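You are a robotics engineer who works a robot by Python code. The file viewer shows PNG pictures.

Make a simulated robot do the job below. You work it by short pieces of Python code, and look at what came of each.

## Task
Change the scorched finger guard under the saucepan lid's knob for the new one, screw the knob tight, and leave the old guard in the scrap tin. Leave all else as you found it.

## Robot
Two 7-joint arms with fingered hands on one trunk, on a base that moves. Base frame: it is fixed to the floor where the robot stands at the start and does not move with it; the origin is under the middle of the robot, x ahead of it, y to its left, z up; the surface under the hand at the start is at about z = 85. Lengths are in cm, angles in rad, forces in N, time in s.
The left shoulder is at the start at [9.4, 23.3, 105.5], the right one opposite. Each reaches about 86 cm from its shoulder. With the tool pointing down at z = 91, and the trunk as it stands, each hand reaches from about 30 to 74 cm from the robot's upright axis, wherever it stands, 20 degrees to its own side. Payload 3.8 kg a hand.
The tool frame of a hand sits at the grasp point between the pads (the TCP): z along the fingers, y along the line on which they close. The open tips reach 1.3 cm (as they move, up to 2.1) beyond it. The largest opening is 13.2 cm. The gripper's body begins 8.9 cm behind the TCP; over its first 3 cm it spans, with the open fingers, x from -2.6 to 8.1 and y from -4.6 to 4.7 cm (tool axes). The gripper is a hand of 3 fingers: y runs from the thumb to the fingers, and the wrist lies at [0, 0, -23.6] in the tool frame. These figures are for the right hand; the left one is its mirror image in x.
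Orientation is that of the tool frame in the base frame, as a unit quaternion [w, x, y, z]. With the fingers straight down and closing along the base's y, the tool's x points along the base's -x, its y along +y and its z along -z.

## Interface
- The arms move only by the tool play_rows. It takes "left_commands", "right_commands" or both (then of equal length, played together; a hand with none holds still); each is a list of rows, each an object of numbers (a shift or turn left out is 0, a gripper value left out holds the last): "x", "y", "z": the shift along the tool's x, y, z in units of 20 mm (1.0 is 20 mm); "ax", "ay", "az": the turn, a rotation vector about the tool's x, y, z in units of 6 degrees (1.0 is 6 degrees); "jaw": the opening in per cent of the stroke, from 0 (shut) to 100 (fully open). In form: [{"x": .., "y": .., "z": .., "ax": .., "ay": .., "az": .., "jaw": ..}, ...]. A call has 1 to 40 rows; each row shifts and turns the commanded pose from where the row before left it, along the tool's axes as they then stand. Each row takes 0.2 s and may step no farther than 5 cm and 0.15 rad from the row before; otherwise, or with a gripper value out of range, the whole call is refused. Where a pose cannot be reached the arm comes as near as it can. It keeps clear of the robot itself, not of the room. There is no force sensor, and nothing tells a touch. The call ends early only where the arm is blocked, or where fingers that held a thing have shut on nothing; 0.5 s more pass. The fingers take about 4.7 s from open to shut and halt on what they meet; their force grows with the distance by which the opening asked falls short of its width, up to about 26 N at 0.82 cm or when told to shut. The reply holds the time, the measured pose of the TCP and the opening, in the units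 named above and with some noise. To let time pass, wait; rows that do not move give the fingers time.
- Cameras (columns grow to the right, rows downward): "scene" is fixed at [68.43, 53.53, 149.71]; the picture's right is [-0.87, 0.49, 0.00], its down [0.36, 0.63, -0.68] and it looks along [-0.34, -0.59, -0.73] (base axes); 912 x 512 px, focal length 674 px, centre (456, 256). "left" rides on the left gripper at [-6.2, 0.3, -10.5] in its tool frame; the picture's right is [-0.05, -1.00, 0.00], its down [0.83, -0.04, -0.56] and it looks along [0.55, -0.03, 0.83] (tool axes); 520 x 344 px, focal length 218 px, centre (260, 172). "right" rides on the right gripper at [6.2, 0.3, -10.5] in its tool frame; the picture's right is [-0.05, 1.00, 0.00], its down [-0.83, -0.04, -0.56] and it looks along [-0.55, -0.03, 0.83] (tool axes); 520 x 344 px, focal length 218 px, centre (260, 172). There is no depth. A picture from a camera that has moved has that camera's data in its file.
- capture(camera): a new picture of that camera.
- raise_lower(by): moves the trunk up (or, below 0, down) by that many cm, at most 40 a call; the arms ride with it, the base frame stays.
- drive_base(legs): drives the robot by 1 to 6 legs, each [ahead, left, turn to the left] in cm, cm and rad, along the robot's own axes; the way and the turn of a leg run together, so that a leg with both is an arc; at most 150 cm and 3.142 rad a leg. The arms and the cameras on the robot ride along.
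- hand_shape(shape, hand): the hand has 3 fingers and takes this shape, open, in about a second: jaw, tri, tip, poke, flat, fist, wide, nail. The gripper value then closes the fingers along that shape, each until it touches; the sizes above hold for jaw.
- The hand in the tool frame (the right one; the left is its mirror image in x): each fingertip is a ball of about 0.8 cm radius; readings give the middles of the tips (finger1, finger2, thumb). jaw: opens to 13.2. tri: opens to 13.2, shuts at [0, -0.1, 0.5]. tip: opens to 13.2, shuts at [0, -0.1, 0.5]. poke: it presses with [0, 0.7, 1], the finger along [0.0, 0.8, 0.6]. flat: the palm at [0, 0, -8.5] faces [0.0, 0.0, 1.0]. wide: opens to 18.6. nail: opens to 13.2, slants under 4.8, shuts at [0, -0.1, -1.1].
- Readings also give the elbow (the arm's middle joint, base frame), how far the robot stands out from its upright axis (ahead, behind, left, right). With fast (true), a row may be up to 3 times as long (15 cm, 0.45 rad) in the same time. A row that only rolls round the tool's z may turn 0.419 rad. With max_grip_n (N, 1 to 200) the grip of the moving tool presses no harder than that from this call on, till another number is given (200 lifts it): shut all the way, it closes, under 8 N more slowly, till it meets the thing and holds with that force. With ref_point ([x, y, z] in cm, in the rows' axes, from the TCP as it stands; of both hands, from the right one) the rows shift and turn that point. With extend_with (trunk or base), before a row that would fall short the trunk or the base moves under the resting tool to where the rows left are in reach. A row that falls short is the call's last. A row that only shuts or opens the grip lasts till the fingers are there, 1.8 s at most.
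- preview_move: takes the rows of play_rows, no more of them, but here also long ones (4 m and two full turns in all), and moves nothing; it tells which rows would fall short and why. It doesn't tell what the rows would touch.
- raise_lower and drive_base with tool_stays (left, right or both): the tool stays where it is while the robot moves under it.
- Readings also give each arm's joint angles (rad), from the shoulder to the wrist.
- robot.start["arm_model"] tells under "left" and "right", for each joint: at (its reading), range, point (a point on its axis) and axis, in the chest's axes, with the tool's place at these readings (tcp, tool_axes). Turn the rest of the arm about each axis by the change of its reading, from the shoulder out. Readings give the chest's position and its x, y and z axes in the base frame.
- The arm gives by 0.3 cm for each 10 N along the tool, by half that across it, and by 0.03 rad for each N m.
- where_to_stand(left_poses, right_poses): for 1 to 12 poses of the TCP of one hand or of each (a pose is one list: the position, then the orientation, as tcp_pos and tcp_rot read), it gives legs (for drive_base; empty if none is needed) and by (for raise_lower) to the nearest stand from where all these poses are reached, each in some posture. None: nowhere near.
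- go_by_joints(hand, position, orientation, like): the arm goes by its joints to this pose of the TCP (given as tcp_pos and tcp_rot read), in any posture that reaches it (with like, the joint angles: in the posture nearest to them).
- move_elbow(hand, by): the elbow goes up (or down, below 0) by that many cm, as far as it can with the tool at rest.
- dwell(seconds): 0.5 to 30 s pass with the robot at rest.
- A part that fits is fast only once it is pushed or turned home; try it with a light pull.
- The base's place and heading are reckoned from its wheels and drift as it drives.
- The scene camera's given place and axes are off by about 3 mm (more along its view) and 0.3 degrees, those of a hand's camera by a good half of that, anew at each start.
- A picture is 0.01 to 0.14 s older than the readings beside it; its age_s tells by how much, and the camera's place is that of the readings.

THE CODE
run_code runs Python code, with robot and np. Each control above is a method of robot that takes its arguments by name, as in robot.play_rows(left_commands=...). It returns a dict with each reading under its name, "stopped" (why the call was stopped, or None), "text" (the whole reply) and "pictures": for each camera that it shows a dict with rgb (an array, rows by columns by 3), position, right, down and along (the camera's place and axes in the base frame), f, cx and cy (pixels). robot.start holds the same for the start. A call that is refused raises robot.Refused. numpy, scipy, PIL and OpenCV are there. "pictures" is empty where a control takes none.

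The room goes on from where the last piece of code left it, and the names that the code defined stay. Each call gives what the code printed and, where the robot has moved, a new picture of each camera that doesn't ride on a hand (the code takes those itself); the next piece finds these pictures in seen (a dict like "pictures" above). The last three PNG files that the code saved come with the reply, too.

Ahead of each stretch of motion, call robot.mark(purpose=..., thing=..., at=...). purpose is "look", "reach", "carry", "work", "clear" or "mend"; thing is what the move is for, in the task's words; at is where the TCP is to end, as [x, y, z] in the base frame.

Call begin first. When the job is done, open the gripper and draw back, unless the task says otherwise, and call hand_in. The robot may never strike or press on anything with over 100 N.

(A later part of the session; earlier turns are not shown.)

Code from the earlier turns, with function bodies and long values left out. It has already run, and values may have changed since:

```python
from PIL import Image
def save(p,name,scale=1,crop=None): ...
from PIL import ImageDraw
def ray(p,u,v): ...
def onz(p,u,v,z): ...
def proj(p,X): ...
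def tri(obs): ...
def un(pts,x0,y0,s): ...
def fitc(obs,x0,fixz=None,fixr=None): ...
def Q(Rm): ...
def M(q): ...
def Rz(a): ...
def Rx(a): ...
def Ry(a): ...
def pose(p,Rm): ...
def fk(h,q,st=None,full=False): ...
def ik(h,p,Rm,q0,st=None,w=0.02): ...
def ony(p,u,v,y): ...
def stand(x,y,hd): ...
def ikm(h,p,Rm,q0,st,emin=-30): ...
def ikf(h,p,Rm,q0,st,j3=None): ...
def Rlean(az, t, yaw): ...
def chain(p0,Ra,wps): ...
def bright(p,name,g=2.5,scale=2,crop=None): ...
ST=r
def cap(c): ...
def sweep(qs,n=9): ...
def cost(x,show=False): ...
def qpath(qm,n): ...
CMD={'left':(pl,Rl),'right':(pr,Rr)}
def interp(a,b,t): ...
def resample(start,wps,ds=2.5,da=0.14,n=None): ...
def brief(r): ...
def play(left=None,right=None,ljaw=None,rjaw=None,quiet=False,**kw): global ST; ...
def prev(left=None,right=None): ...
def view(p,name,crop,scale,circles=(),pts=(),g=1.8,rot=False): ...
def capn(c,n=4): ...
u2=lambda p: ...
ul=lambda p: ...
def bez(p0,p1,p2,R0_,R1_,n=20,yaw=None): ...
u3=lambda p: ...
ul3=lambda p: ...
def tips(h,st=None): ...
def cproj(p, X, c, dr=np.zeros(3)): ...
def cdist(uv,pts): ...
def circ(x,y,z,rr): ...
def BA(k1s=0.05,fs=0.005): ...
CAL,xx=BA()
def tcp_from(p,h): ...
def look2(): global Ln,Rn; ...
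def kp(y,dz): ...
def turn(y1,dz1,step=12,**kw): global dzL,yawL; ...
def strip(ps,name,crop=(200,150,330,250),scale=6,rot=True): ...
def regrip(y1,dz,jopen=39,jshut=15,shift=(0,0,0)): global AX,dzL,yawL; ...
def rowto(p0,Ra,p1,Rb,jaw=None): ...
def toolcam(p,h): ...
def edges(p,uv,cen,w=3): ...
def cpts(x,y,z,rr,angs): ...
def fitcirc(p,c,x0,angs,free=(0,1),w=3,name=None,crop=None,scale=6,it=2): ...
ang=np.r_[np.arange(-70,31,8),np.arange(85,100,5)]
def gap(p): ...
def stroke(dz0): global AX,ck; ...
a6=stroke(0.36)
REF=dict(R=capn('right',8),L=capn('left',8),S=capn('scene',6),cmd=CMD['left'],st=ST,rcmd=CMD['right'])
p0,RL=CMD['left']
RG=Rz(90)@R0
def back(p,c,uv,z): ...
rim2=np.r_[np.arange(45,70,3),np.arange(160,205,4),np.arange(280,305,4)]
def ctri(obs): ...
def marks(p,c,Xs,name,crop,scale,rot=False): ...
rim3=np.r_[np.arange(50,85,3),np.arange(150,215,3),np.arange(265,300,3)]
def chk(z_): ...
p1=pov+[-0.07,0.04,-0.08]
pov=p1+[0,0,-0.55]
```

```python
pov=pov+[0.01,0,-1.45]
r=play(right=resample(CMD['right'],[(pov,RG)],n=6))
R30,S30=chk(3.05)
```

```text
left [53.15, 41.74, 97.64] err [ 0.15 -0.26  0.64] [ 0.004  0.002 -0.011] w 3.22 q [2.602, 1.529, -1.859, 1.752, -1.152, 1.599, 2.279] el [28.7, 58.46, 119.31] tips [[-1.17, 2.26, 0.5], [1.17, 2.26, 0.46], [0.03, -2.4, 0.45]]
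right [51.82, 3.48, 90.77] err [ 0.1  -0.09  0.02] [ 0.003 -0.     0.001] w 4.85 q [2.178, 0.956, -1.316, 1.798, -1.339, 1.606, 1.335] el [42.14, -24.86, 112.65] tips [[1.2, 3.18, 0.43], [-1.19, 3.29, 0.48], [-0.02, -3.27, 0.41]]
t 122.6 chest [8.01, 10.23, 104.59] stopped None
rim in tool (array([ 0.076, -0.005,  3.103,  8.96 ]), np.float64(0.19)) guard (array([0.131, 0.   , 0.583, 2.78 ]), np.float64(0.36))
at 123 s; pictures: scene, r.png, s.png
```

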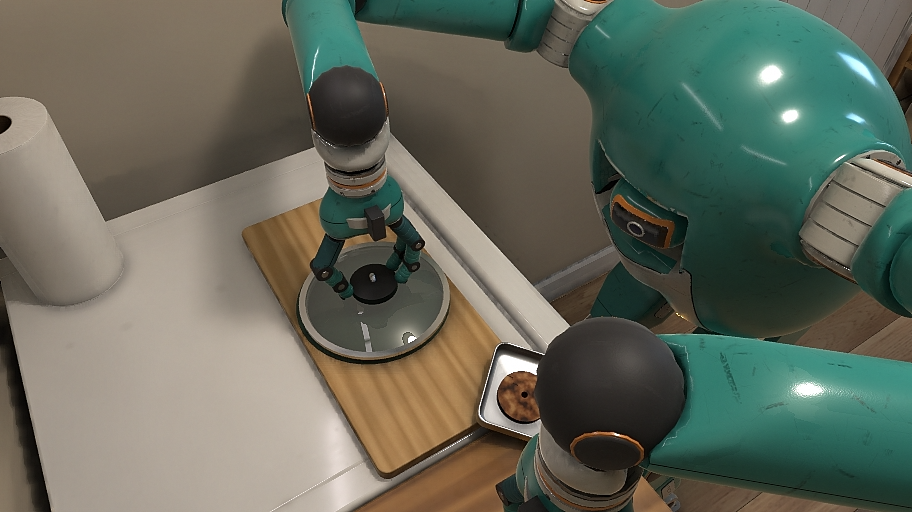

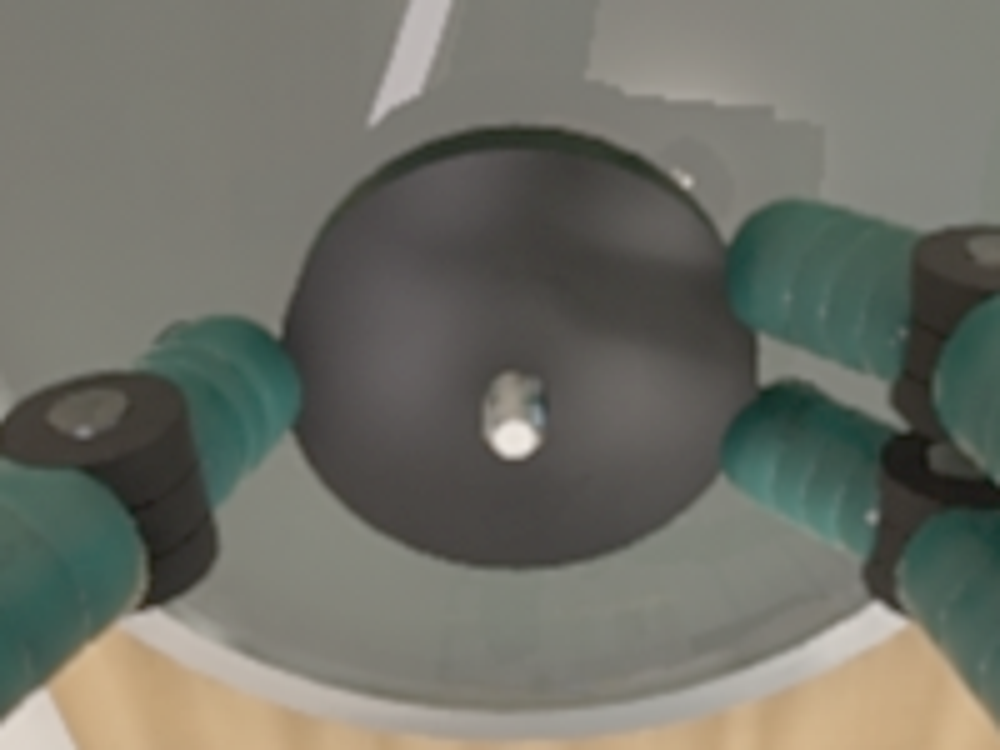

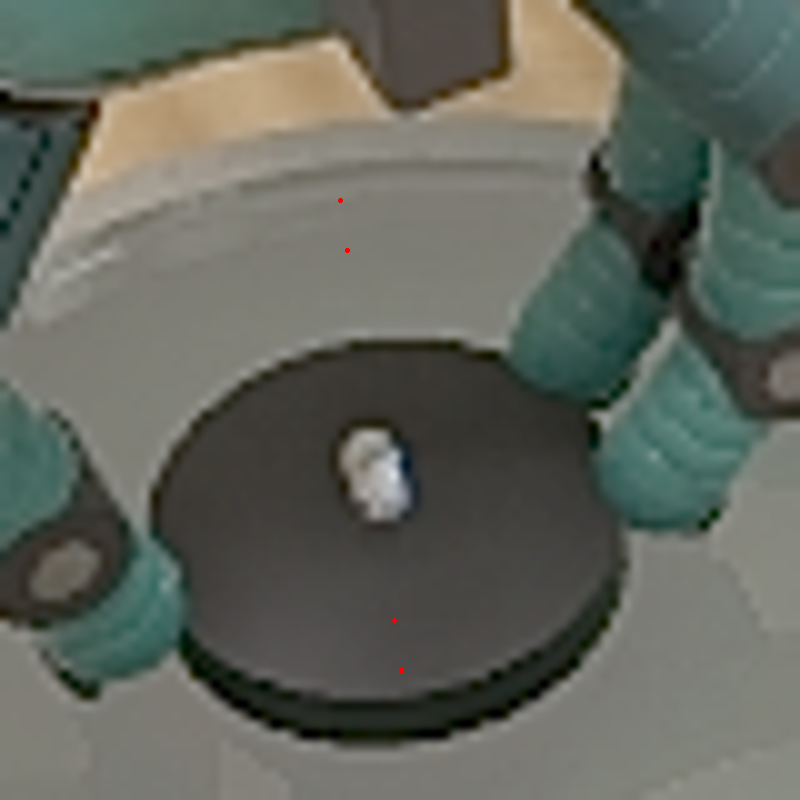

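```python
robot.mark(purpose='clear',thing='new finger guard',at=REF['rcmd'][0].tolist())
r=play(right=[CMD['right']],rjaw=52,max_grip_n=200,quiet=True)
pH,RH=REF['rcmd']
sr=[(pov+[0,0,0.9],RG)]
sr+=resample(sr[-1],bez(sr[-1][0],pH+[0,0,6],pH+[0,0,1.6],RG,RH),n=10)
sr+=resample(sr[-1],[(pH,RH)],n=5)
pK=REF['cmd2'][0]
sl=[CMD['left']]*2+resample(CMD['left'],bez(CMD['left'][0],pK+[0,8,2],pK,RL,RL),n=15)
if prev(sl,sr):
    robot.mark(purpose='carry',thing="saucepan lid's knob",at=(pK-[0,0,2]).tolist())
    r=play(sl,sr,rjaw=70)
    R31,L31,S31=capn('right',8),capn('left',8),capn('scene',6)
    strip([REF['R2'],R31],'r.png',(215,150,325,280),7);strip([REF['L2'],L31],'l.png',(200,70,320,195),7,rot=False);strip([REF['S2'],S31],'s.png',(335,225,415,310),9,rot=False)
```

```text
every row is in reach
left fingertips at the last pose, as now bent (base frame): [[50.5, 1.3, 96.1], [52.9, 1.2, 96.1], [51.6, 5.9, 96.2]]
right fingertips at the last pose, as now bent (base frame): [[50.7, -4.0, 88.1], [50.1, -2.4, 89.8], [58.2, 0.1, 88.4]]
left [51.64, 3.39, 96.69] err [-0.29 -0.35  0.55] [-0.002 -0.    -0.011] w 3.22 q [2.623, 0.571, -1.721, 1.389, -0.956, 1.426, 2.845] el [40.25, 30.89, 123.06] tips [[-1.17, 2.26, 0.5], [1.17, 2.26, 0.46], [0.03, -2.4, 0.45]]
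right [54.34, -1.93, 89.54] err [-0.1  -0.21  0.64] [ 0.005 -0.01   0.002] w 9.2 q [1.728, 1.169, -1.038, 1.487, -0.841, 1.464, 0.312] el [37.55, -33.82, 103.9] tips [[1.22, 5.45, 0.48], [-1.08, 5.42, 0.5], [0.0, -5.55, 0.38]]
t 127.7 chest [7.99, 10.24, 104.62] stopped None
at 128 s; pictures: scene, r.png, l.png, s.png
```

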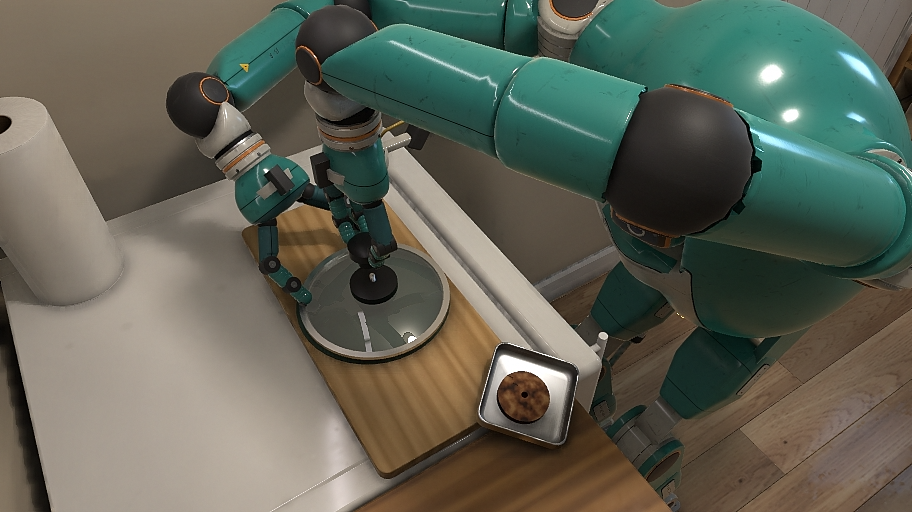

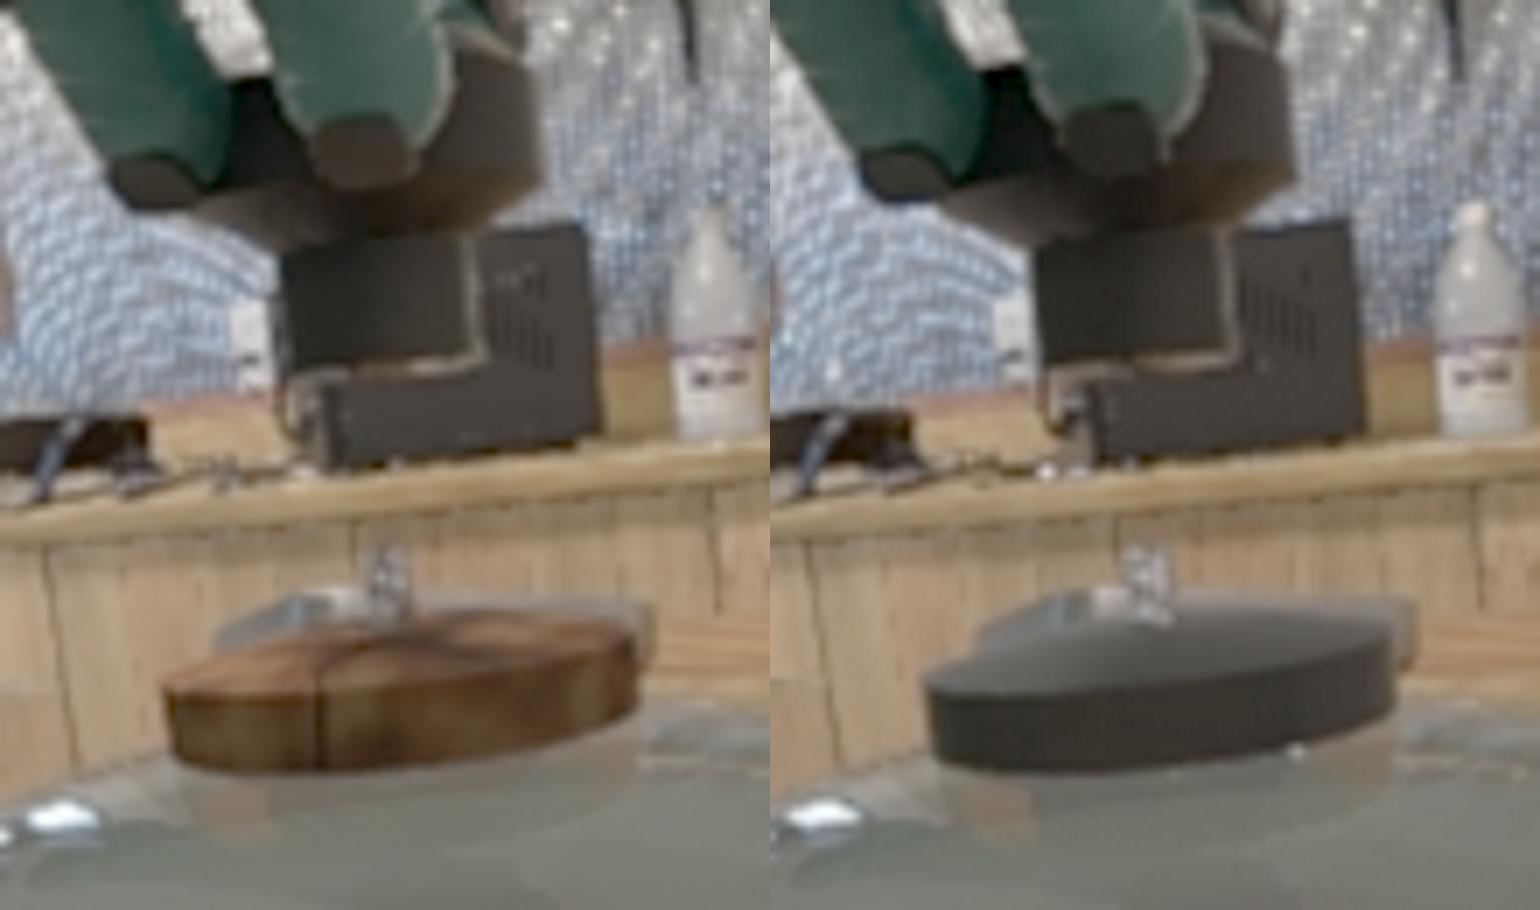

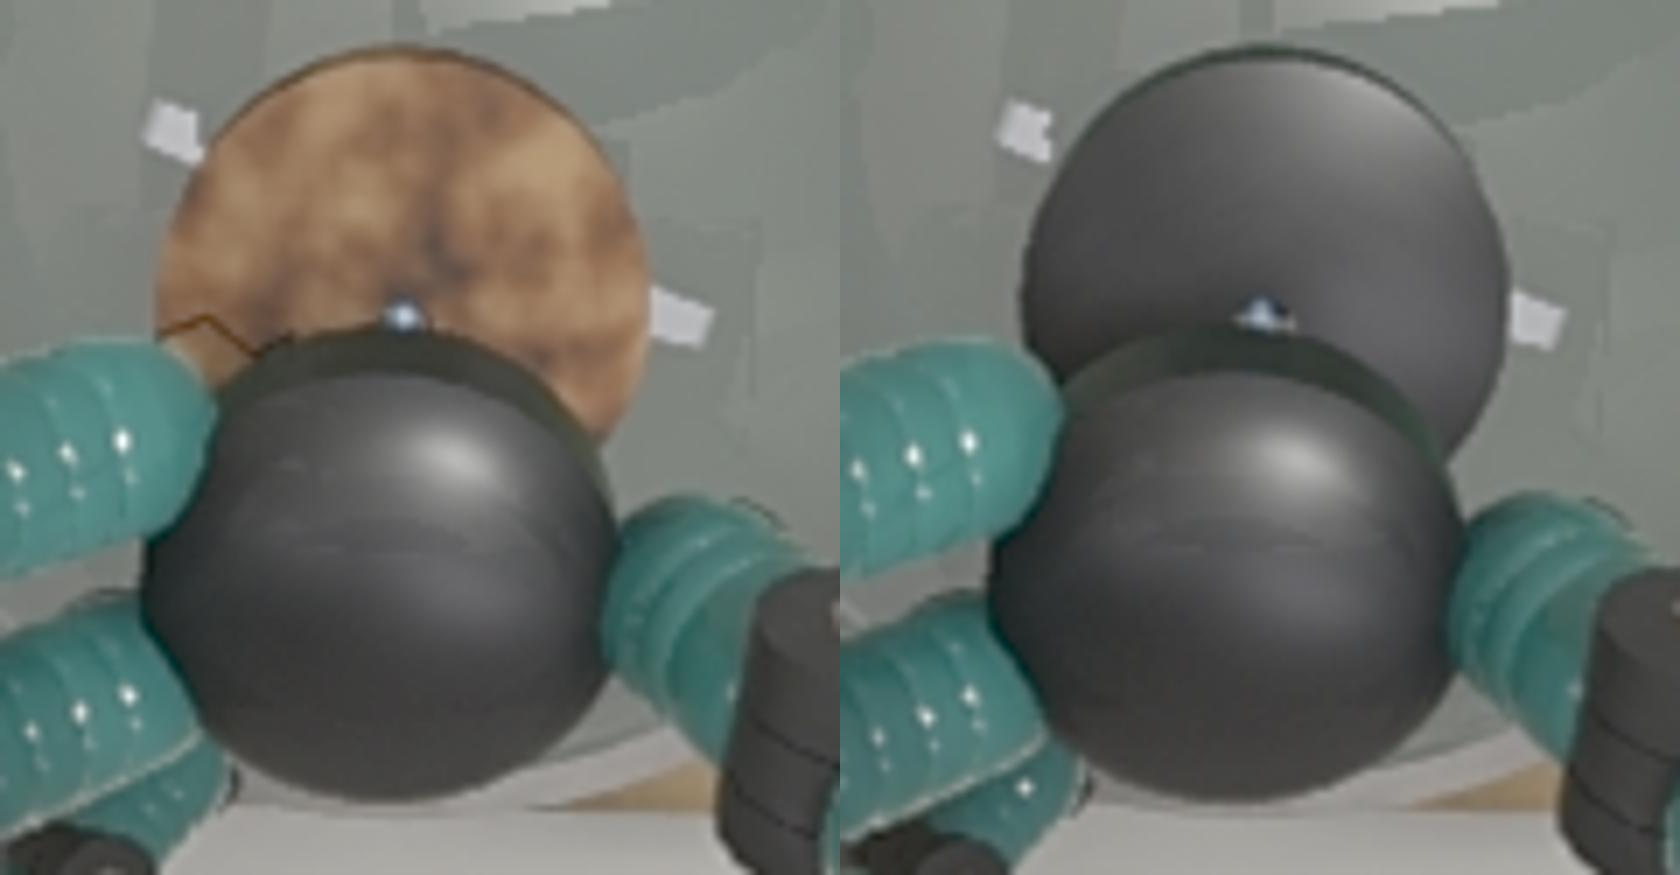

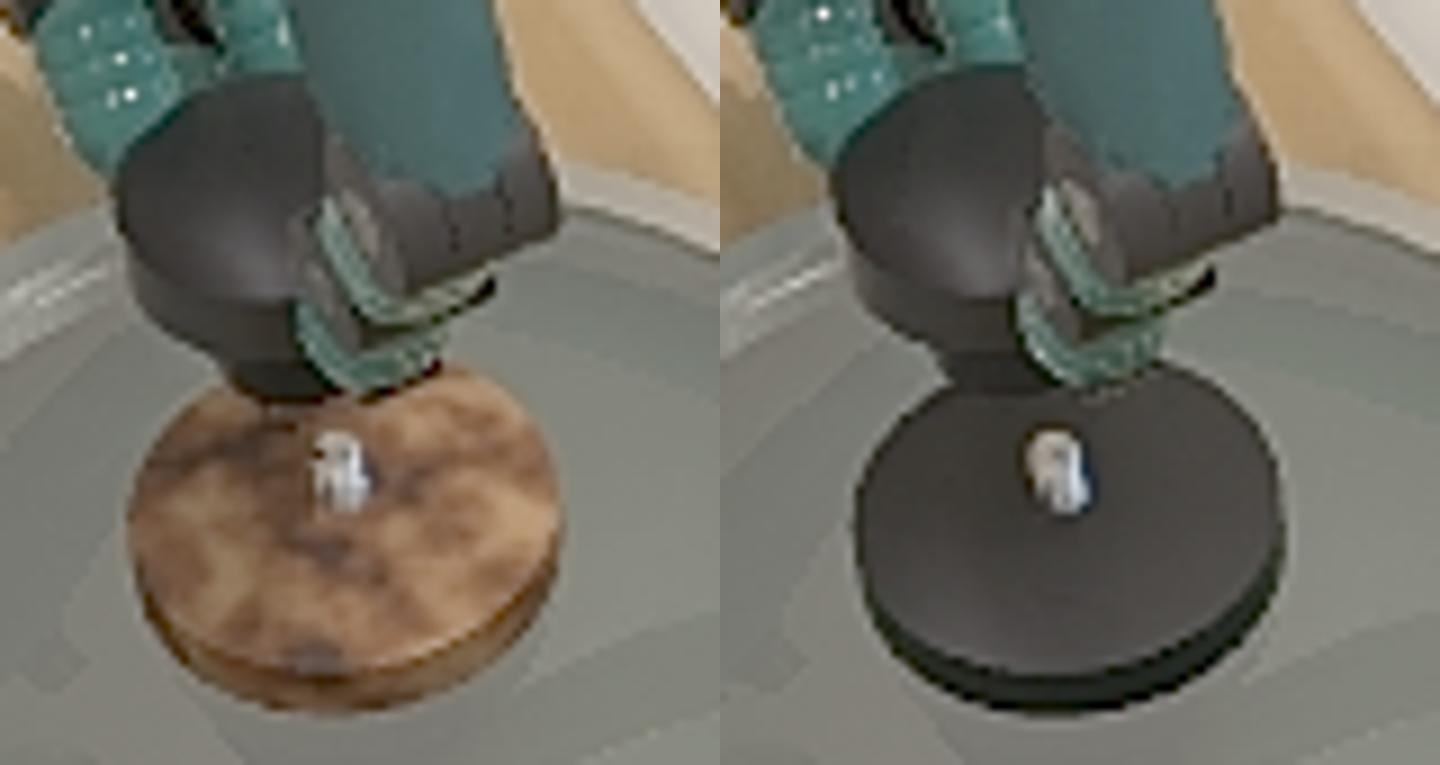

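```python
rimL_ang=np.r_[np.arange(-140,-95,3),np.arange(-52,-20,3),np.arange(105,135,3)]
def rel(p,z_,name=None):
    q=toolcam(p,'left');k=fitcirc(q,CAL[0],[0.05,0.08,0.15,1.95],ang)
    m=fitcirc(q,CAL[0],[0.05,0.05,z_,8.96],rimL_ang,free=(0,1,2),w=3,it=3,name=name,crop=(120,0,400,220),scale=4)
    print('knob',k,'rim',m,'diff',(m[0]-k[0])[:2].round(3));return (m[0]-k[0])[:2]
d0=rel(REF['L'],6.6);d2=rel(REF['L2'],8.6);d3=rel(L31,8.6,'z.png')
pK2=pK+[0.03,0.12,-1.7]
r=play(resample(CMD['left'],[(pK2,RL)],n=5))
R32,L32,S32=capn('right',8),capn('left',8),capn('scene',6)
d4=rel(L32,6.9,'z.png')
strip([REF['R'],R32],'r.png',(235,165,305,240),11)
```

```text
knob (array([0.053, 0.116, 0.15 , 1.95 ]), np.float64(0.13)) rim (array([-0.103, -0.108,  6.847,  8.96 ]), np.float64(0.64)) diff [-0.156 -0.224]
knob (array([0.05 , 0.109, 0.15 , 1.95 ]), np.float64(0.13)) rim (array([-0.124, -0.01 ,  8.744,  8.96 ]), np.float64(0.6)) diff [-0.174 -0.119]
knob (array([0.053, 0.059, 0.15 , 1.95 ]), np.float64(0.08)) rim (array([-0.105, -0.195,  8.765,  8.96 ]), np.float64(0.74)) diff [-0.158 -0.254]
left [51.6, 3.51, 95.03] err [-0.36 -0.35  0.59] [-0.004 -0.    -0.011] w 3.22 q [2.602, 0.576, -1.733, 1.421, -0.976, 1.389, 2.859] el [40.59, 31.24, 122.3] tips [[-1.17, 2.26, 0.5], [1.17, 2.26, 0.46], [0.03, -2.4, 0.45]]
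right [54.29, -1.95, 89.54] err [-0.15 -0.23  0.64] [ 0.007 -0.009  0.005] w 9.2 q [1.728, 1.169, -1.038, 1.487, -0.841, 1.466, 0.312] el [37.55, -33.82, 103.9] tips [[1.22, 5.45, 0.48], [-1.08, 5.42, 0.5], [0.0, -5.55, 0.38]]
t 129.2 chest [7.98, 10.23, 104.62] stopped None
knob (array([0.054, 0.06 , 0.15 , 1.95 ]), np.float64(0.08)) rim (array([-0.09 , -0.007,  7.129,  8.96 ]), np.float64(0.54)) diff [-0.144 -0.067]
at 129 s; pictures: scene, z.png, r.png
```

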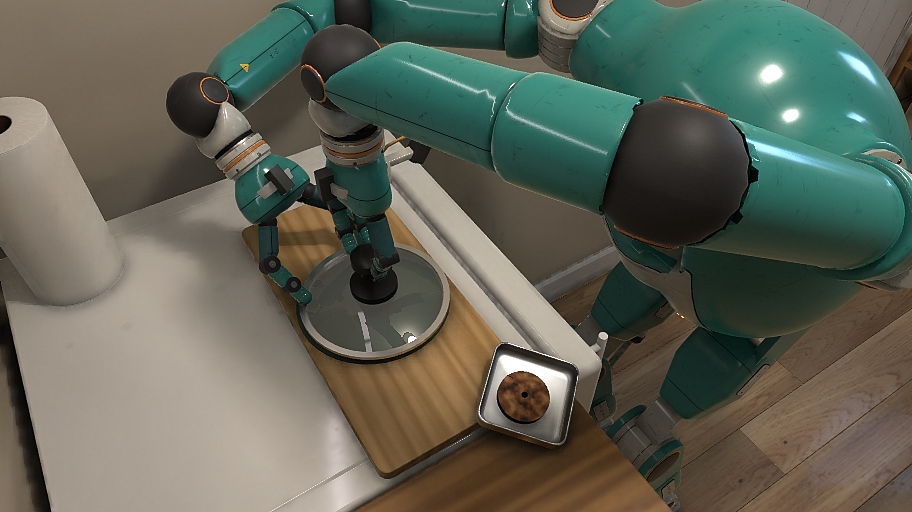

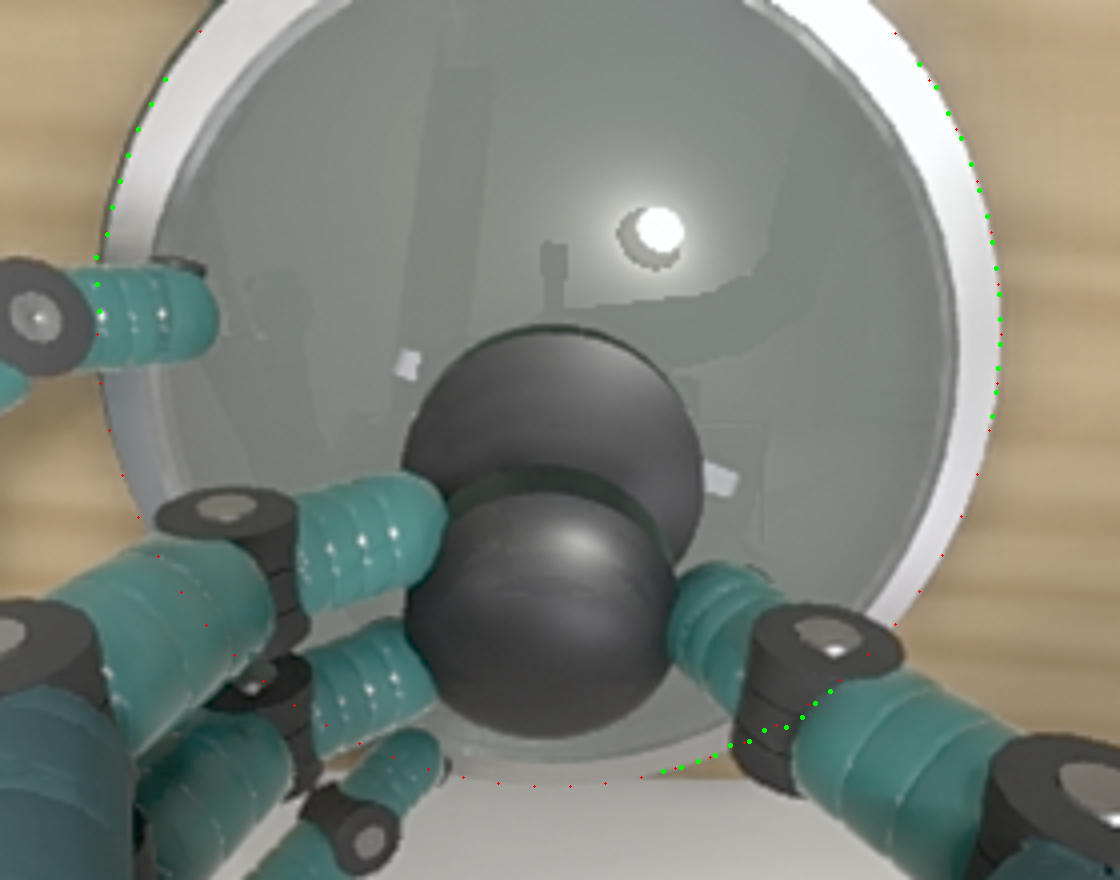

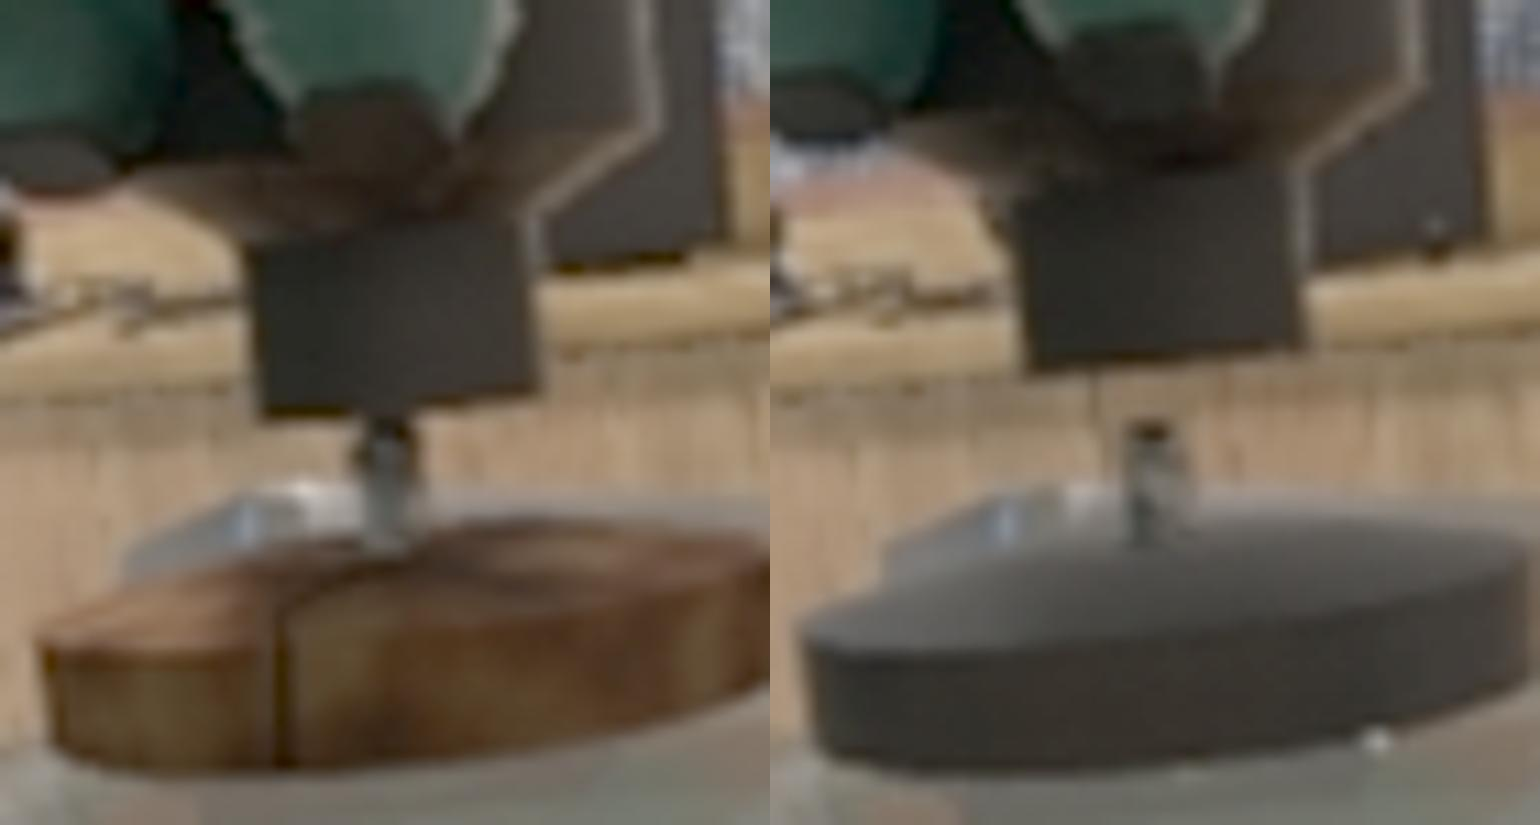

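```python
rimL_ang=np.r_[np.arange(-140,-75,3),np.arange(-28,-15,2),np.arange(113,140,3)]
p1=pK2+[-0.14,0.07,-0.2];pK3=p1+[0,0,-0.5]
r=play([(p1,RL)]+resample((p1,RL),[(pK3,RL)],n=4))
R33,L33=capn('right',8),capn('left',8)
d5=rel(L33,6.4,'z.png')
strip([a6[0],R33],'r.png',(235,165,305,240),11)
```

```text
left [51.57, 3.68, 94.26] err [-0.25 -0.25  0.52] [-0.004 -0.    -0.011] w 3.23 q [2.594, 0.578, -1.738, 1.442, -0.984, 1.372, 2.868] el [40.72, 30.97, 122.22] tips [[-1.17, 2.31, 0.47], [1.17, 2.26, 0.46], [0.03, -2.4, 0.45]]
right [54.41, -1.9, 89.53] err [-0.03 -0.18  0.63] [ 0.008 -0.007  0.004] w 9.23 q [1.728, 1.168, -1.038, 1.484, -0.84, 1.47, 0.312] el [37.89, -33.61, 103.82] tips [[1.17, 5.34, 0.47], [-1.08, 5.42, 0.5], [0.01, -5.51, 0.44]]
t 131.1 chest [7.97, 10.22, 104.62] stopped None
knob (array([0.055, 0.081, 0.15 , 1.95 ]), np.float64(0.18)) rim (array([0.104, 0.026, 6.37 , 8.96 ]), np.float64(0.27)) diff [ 0.049 -0.055]
at 131 s; pictures: scene, z.png, r.png
```

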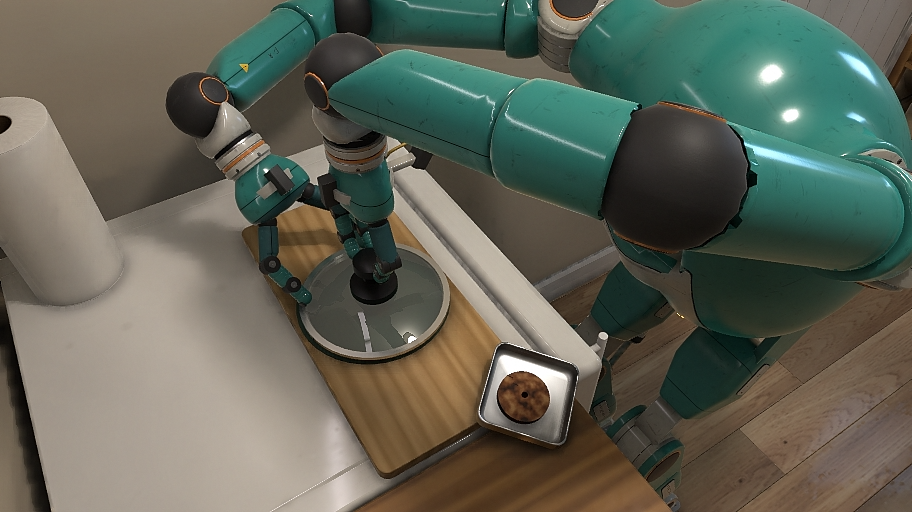

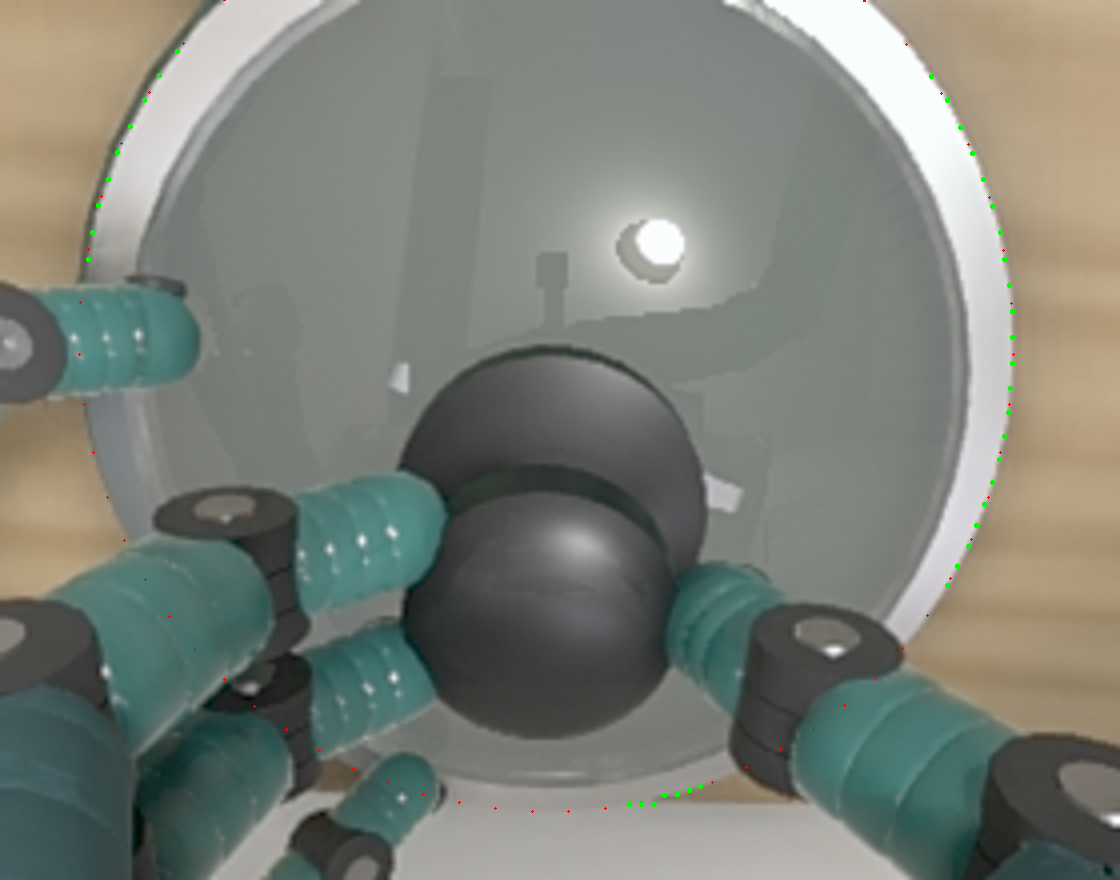

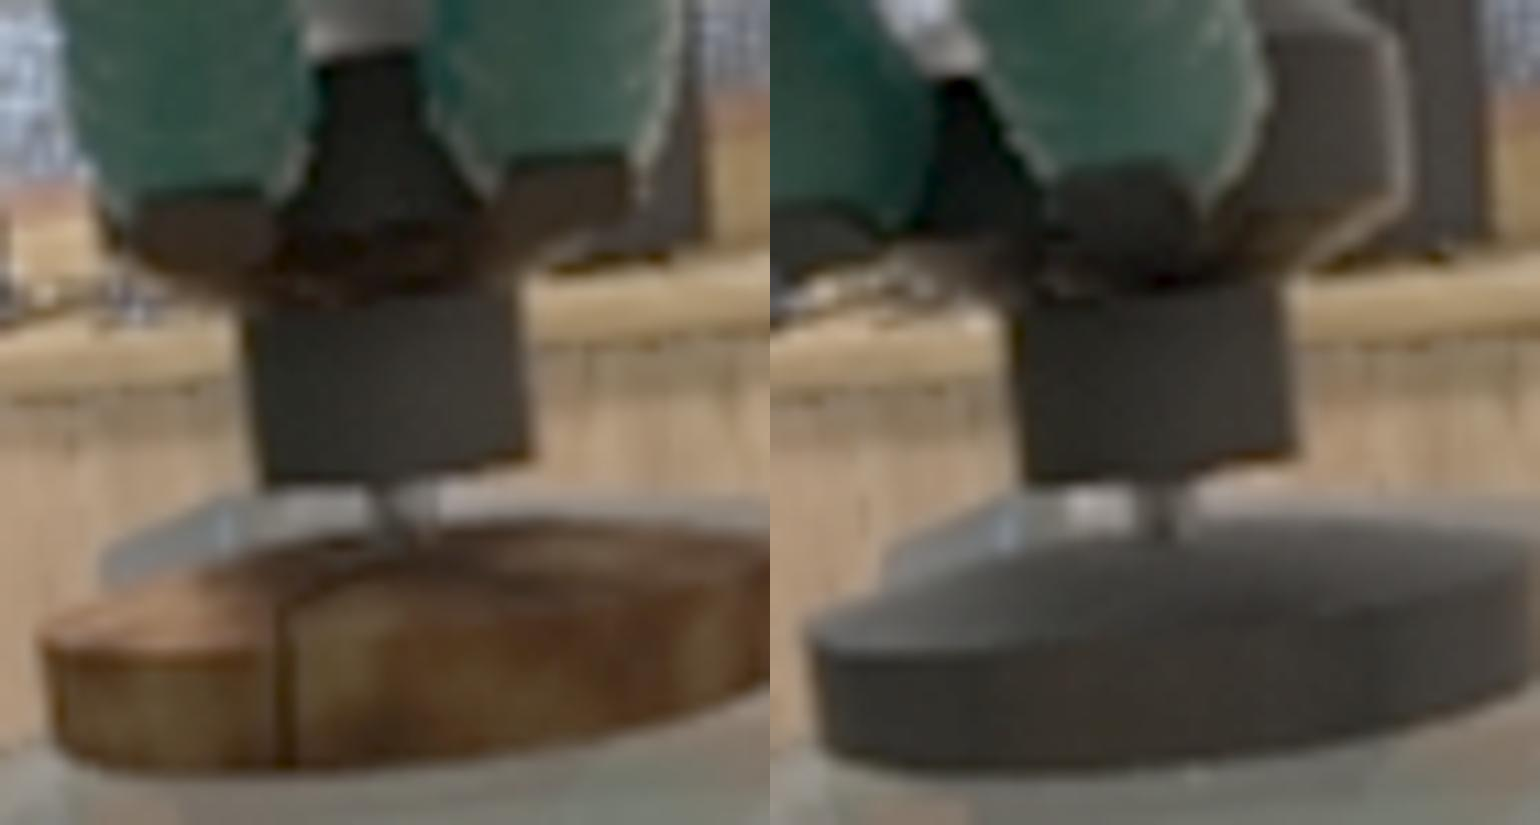

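```python
ck=np.array([0.06,0.08,0]);yawL=182;dzL=0.;AX=CMD['left'][0]+CMD['left'][1]@ck
print(np.abs(kp(182,0)[1]-CMD['left'][1]).max())
robot.mark(purpose='work',thing="saucepan lid's knob",at=AX.tolist())
s=[kp(182,-0.15)]+[kp(182-332*t,-0.15-0.08*t) for t in np.linspace(0,1,29)[1:]]
r=play(s);yawL=-150;dzL=-0.23
R34,L34=capn('right',8),capn('left',4)
strip([R33,R34],'r.png',(235,165,305,240),11);view(L34,'l.png',(130,60,390,260),4)
```

```text
0.0
left [51.51, 3.54, 94.22] err [-0.28 -0.36  0.71] [ 0.002  0.001 -0.014] w 3.22 q [2.224, 0.525, -1.176, 1.433, -1.415, 1.758, -2.782] el [44.36, 31.92, 111.65] tips [[-1.23, 2.19, 0.48], [1.17, 2.26, 0.46], [0.03, -2.4, 0.45]]
right [54.45, -1.9, 89.53] err [ 0.01 -0.18  0.63] [ 0.005 -0.008  0.005] w 9.2 q [1.726, 1.166, -1.04, 1.482, -0.841, 1.468, 0.311] el [37.95, -33.6, 104.01] tips [[1.17, 5.34, 0.47], [-1.08, 5.42, 0.5], [-0.02, -5.52, 0.34]]
t 137.3 chest [7.79, 10.22, 104.86] stopped None
at 137 s; pictures: scene, r.png, l.png
```

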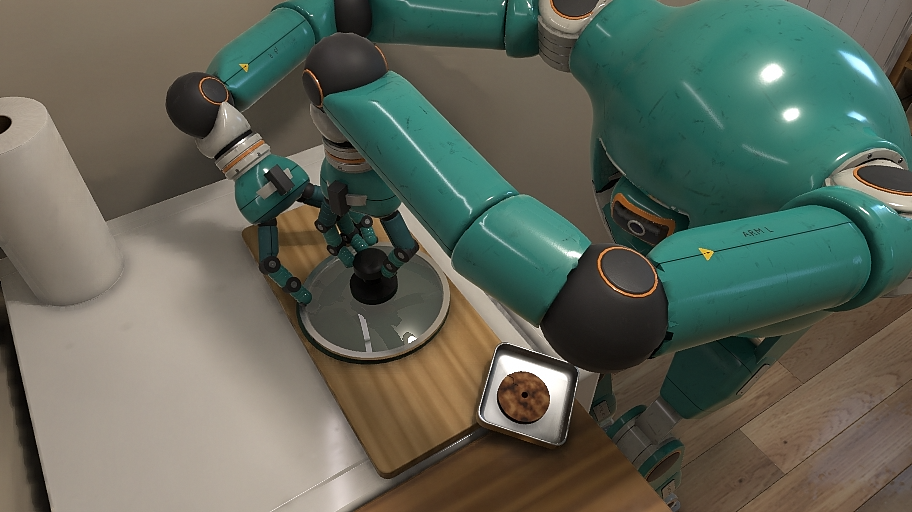

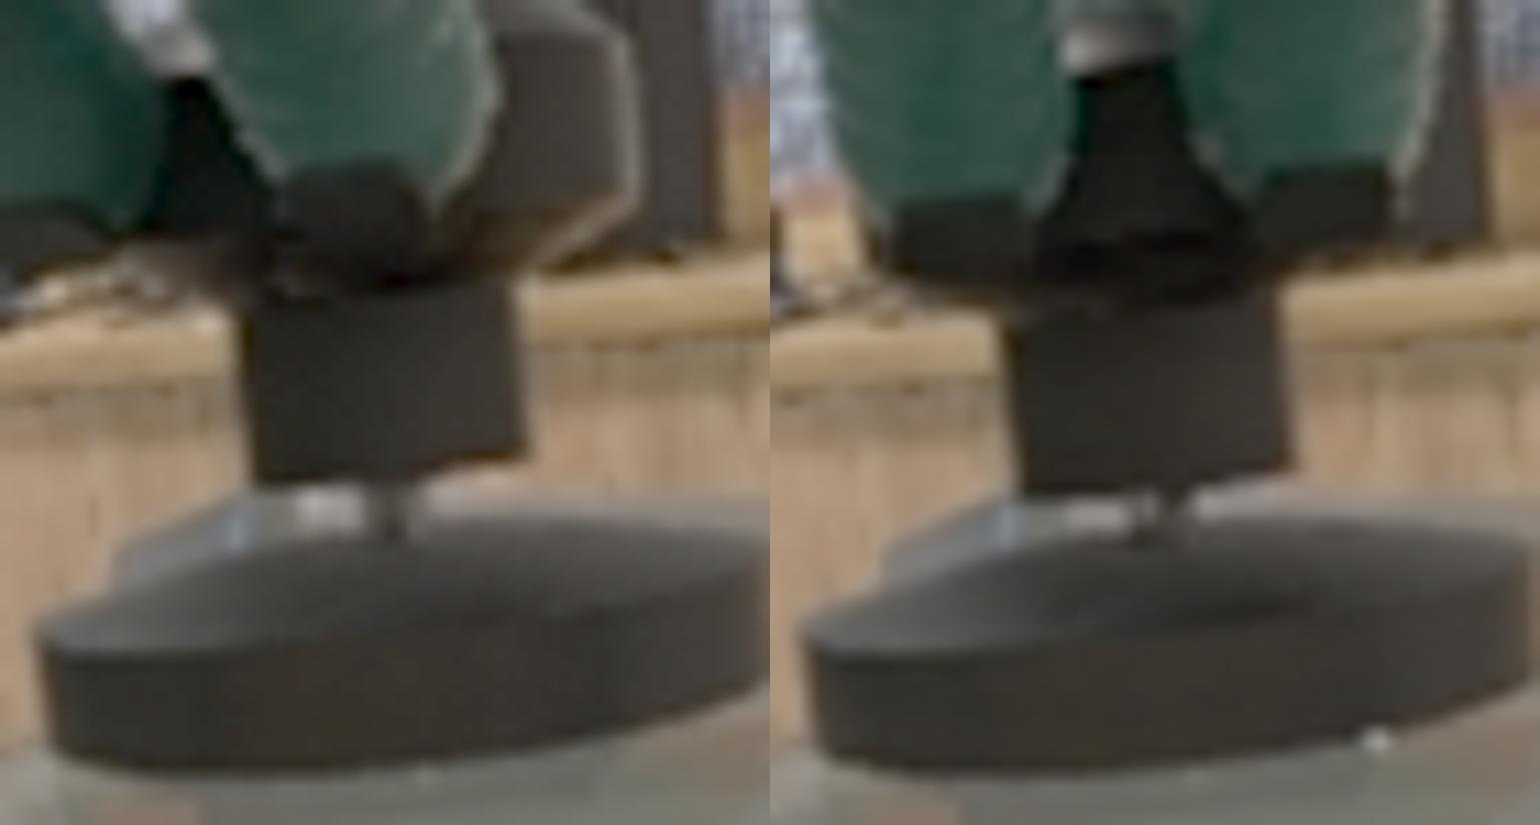

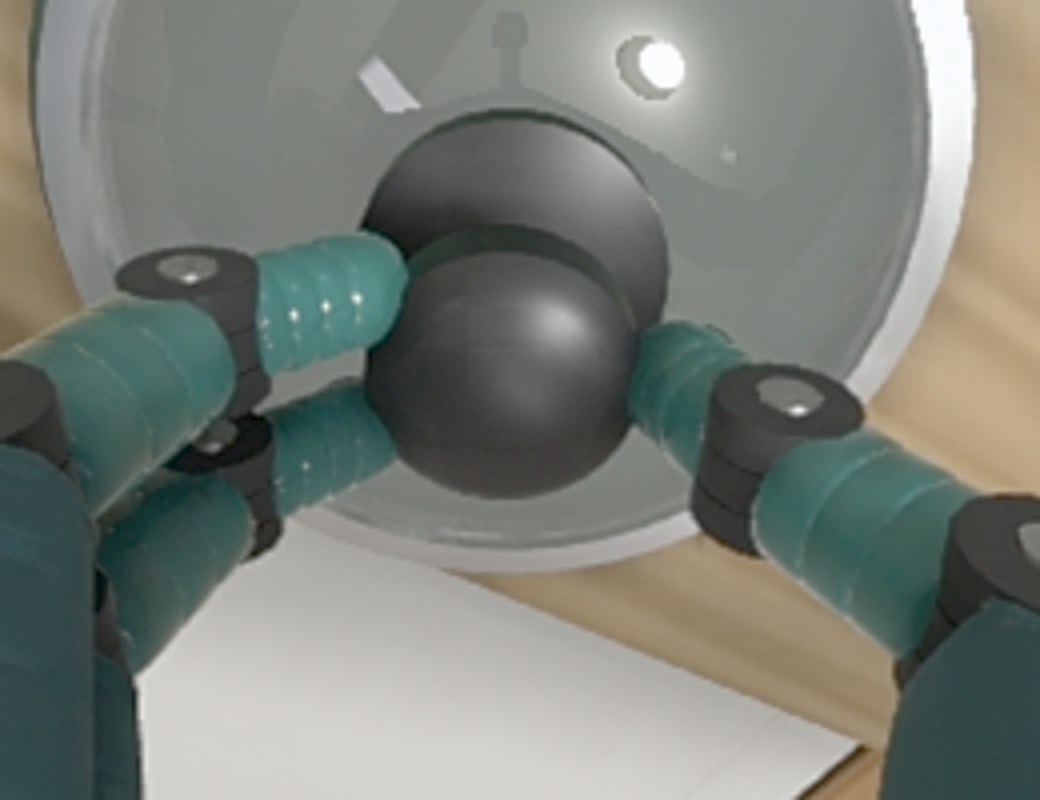

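```python
def knobc(p):
    q=toolcam(p,'left');return fitcirc(q,CAL[0],[0.05,0.08,0.0,1.95],ang)[0][:2]
def down_stroke(dz0,y1=-150,step=14):
    global ck,AX
    r=regrip(182,dz0)
    if r['stopped']: return
    b=capn('left',3);m=fitcirc(toolcam(b,'left'),CAL[0],[0.05,0.05,5.9,8.96],rimL_ang,free=(0,1,2),w=4,it=3);k=knobc(b);print('knob',k,'rim',m)
    ck=np.r_[k,0];AX=CMD['left'][0]+CMD['left'][1]@ck-[0,0,dzL]
    r=turn(y1,dz0-0.13,step)
    return capn('right',6)
R35=down_stroke(-0.3)
R36=down_stroke(-0.4) if not ST['stopped'] else R35
strip([R34,R35,R36],'r.png',(240,165,300,240),9)
```

```text
left [51.59, 3.74, 94.04] err [-0.2  -0.16  0.6 ] [ 0.002  0.    -0.007] w 3.31 q [2.59, 0.574, -1.738, 1.442, -0.991, 1.374, 2.876] el [40.8, 31.01, 121.92] tips [[-1.26, 2.37, 0.52], [1.13, 2.47, 0.52], [-0.04, -2.42, 0.35]]
right [54.46, -1.9, 89.54] err [ 0.02 -0.18  0.64] [ 0.008 -0.009  0.001] w 9.19 q [1.728, 1.171, -1.038, 1.487, -0.841, 1.464, 0.314] el [37.57, -33.55, 103.89] tips [[1.17, 5.34, 0.47], [-1.08, 5.42, 0.5], [-0.02, -5.52, 0.34]]
t 143.0 chest [7.84, 10.36, 104.66] stopped None
knob [0.026 0.112] rim (array([0.008, 0.105, 6.108, 8.96 ]), np.float64(0.28))
left [51.42, 3.67, 93.81] err [-0.32 -0.2   0.5 ] [-0.001 -0.002 -0.012] w 3.31 q [2.227, 0.534, -1.187, 1.443, -1.41, 1.745, -2.777] el [44.36, 32.43, 111.53] tips [[-1.26, 2.37, 0.52], [1.13, 2.47, 0.52], [-0.04, -2.42, 0.35]]
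right [54.46, -1.92, 89.55] err [ 0.02 -0.2   0.65] [ 0.006 -0.008  0.002] w 9.25 q [1.728, 1.171, -1.037, 1.487, -0.841, 1.466, 0.314] el [37.57, -33.55, 103.89] tips [[1.17, 5.34, 0.47], [-1.08, 5.42, 0.5], [-0.02, -5.52, 0.34]]
t 148.2 chest [7.83, 10.37, 104.63] stopped None
left [51.47, 3.67, 93.76] err [-0.27 -0.2   0.42] [ 0.002 -0.002 -0.009] w 3.35 q [2.583, 0.574, -1.726, 1.443, -1.004, 1.379, 2.88] el [40.53, 31.29, 121.63] tips [[-1.24, 2.35, 0.42], [1.19, 2.26, 0.49], [-0.04, -2.42, 0.35]]
right [54.46, -1.91, 89.54] err [ 0.02 -0.19  0.64] [ 0.006 -0.008  0.002] w 9.23 q [1.73, 1.171, -1.037, 1.487, -0.84, 1.468, 0.314] el [37.57, -33.55, 103.89] tips [[1.17, 5.34, 0.47], [-1.08, 5.42, 0.5], [-0.02, -5.52, 0.34]]
t 153.9 chest [7.85, 10.3, 104.65] stopped None
knob [0.108 0.079] rim (array([0.033, 0.078, 5.948, 8.96 ]), np.float64(0.37))
left [51.52, 3.69, 93.79] err [-0.2  -0.12  0.58] [-0.002  0.001 -0.012] w 3.31 q [2.225, 0.534, -1.19, 1.443, -1.41, 1.738, -2.779] el [44.24, 32.34, 112.02] tips [[-1.2, 2.27, 0.48], [1.19, 2.26, 0.49], [-0.04, -2.42, 0.35]]
right [54.45, -1.91, 89.54] err [ 0.01 -0.19  0.64] [ 0.005 -0.007  0.003] w 9.24 q [1.728, 1.169, -1.038, 1.485, -0.841, 1.468, 0.314] el [37.57, -33.55, 103.89] tips [[1.17, 5.34, 0.47], [-1.08, 5.42, 0.5], [-0.02, -5.52, 0.34]]
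t 159.2 chest [7.92, 10.2, 104.62] stopped None
at 159 s; pictures: scene, r.png
```

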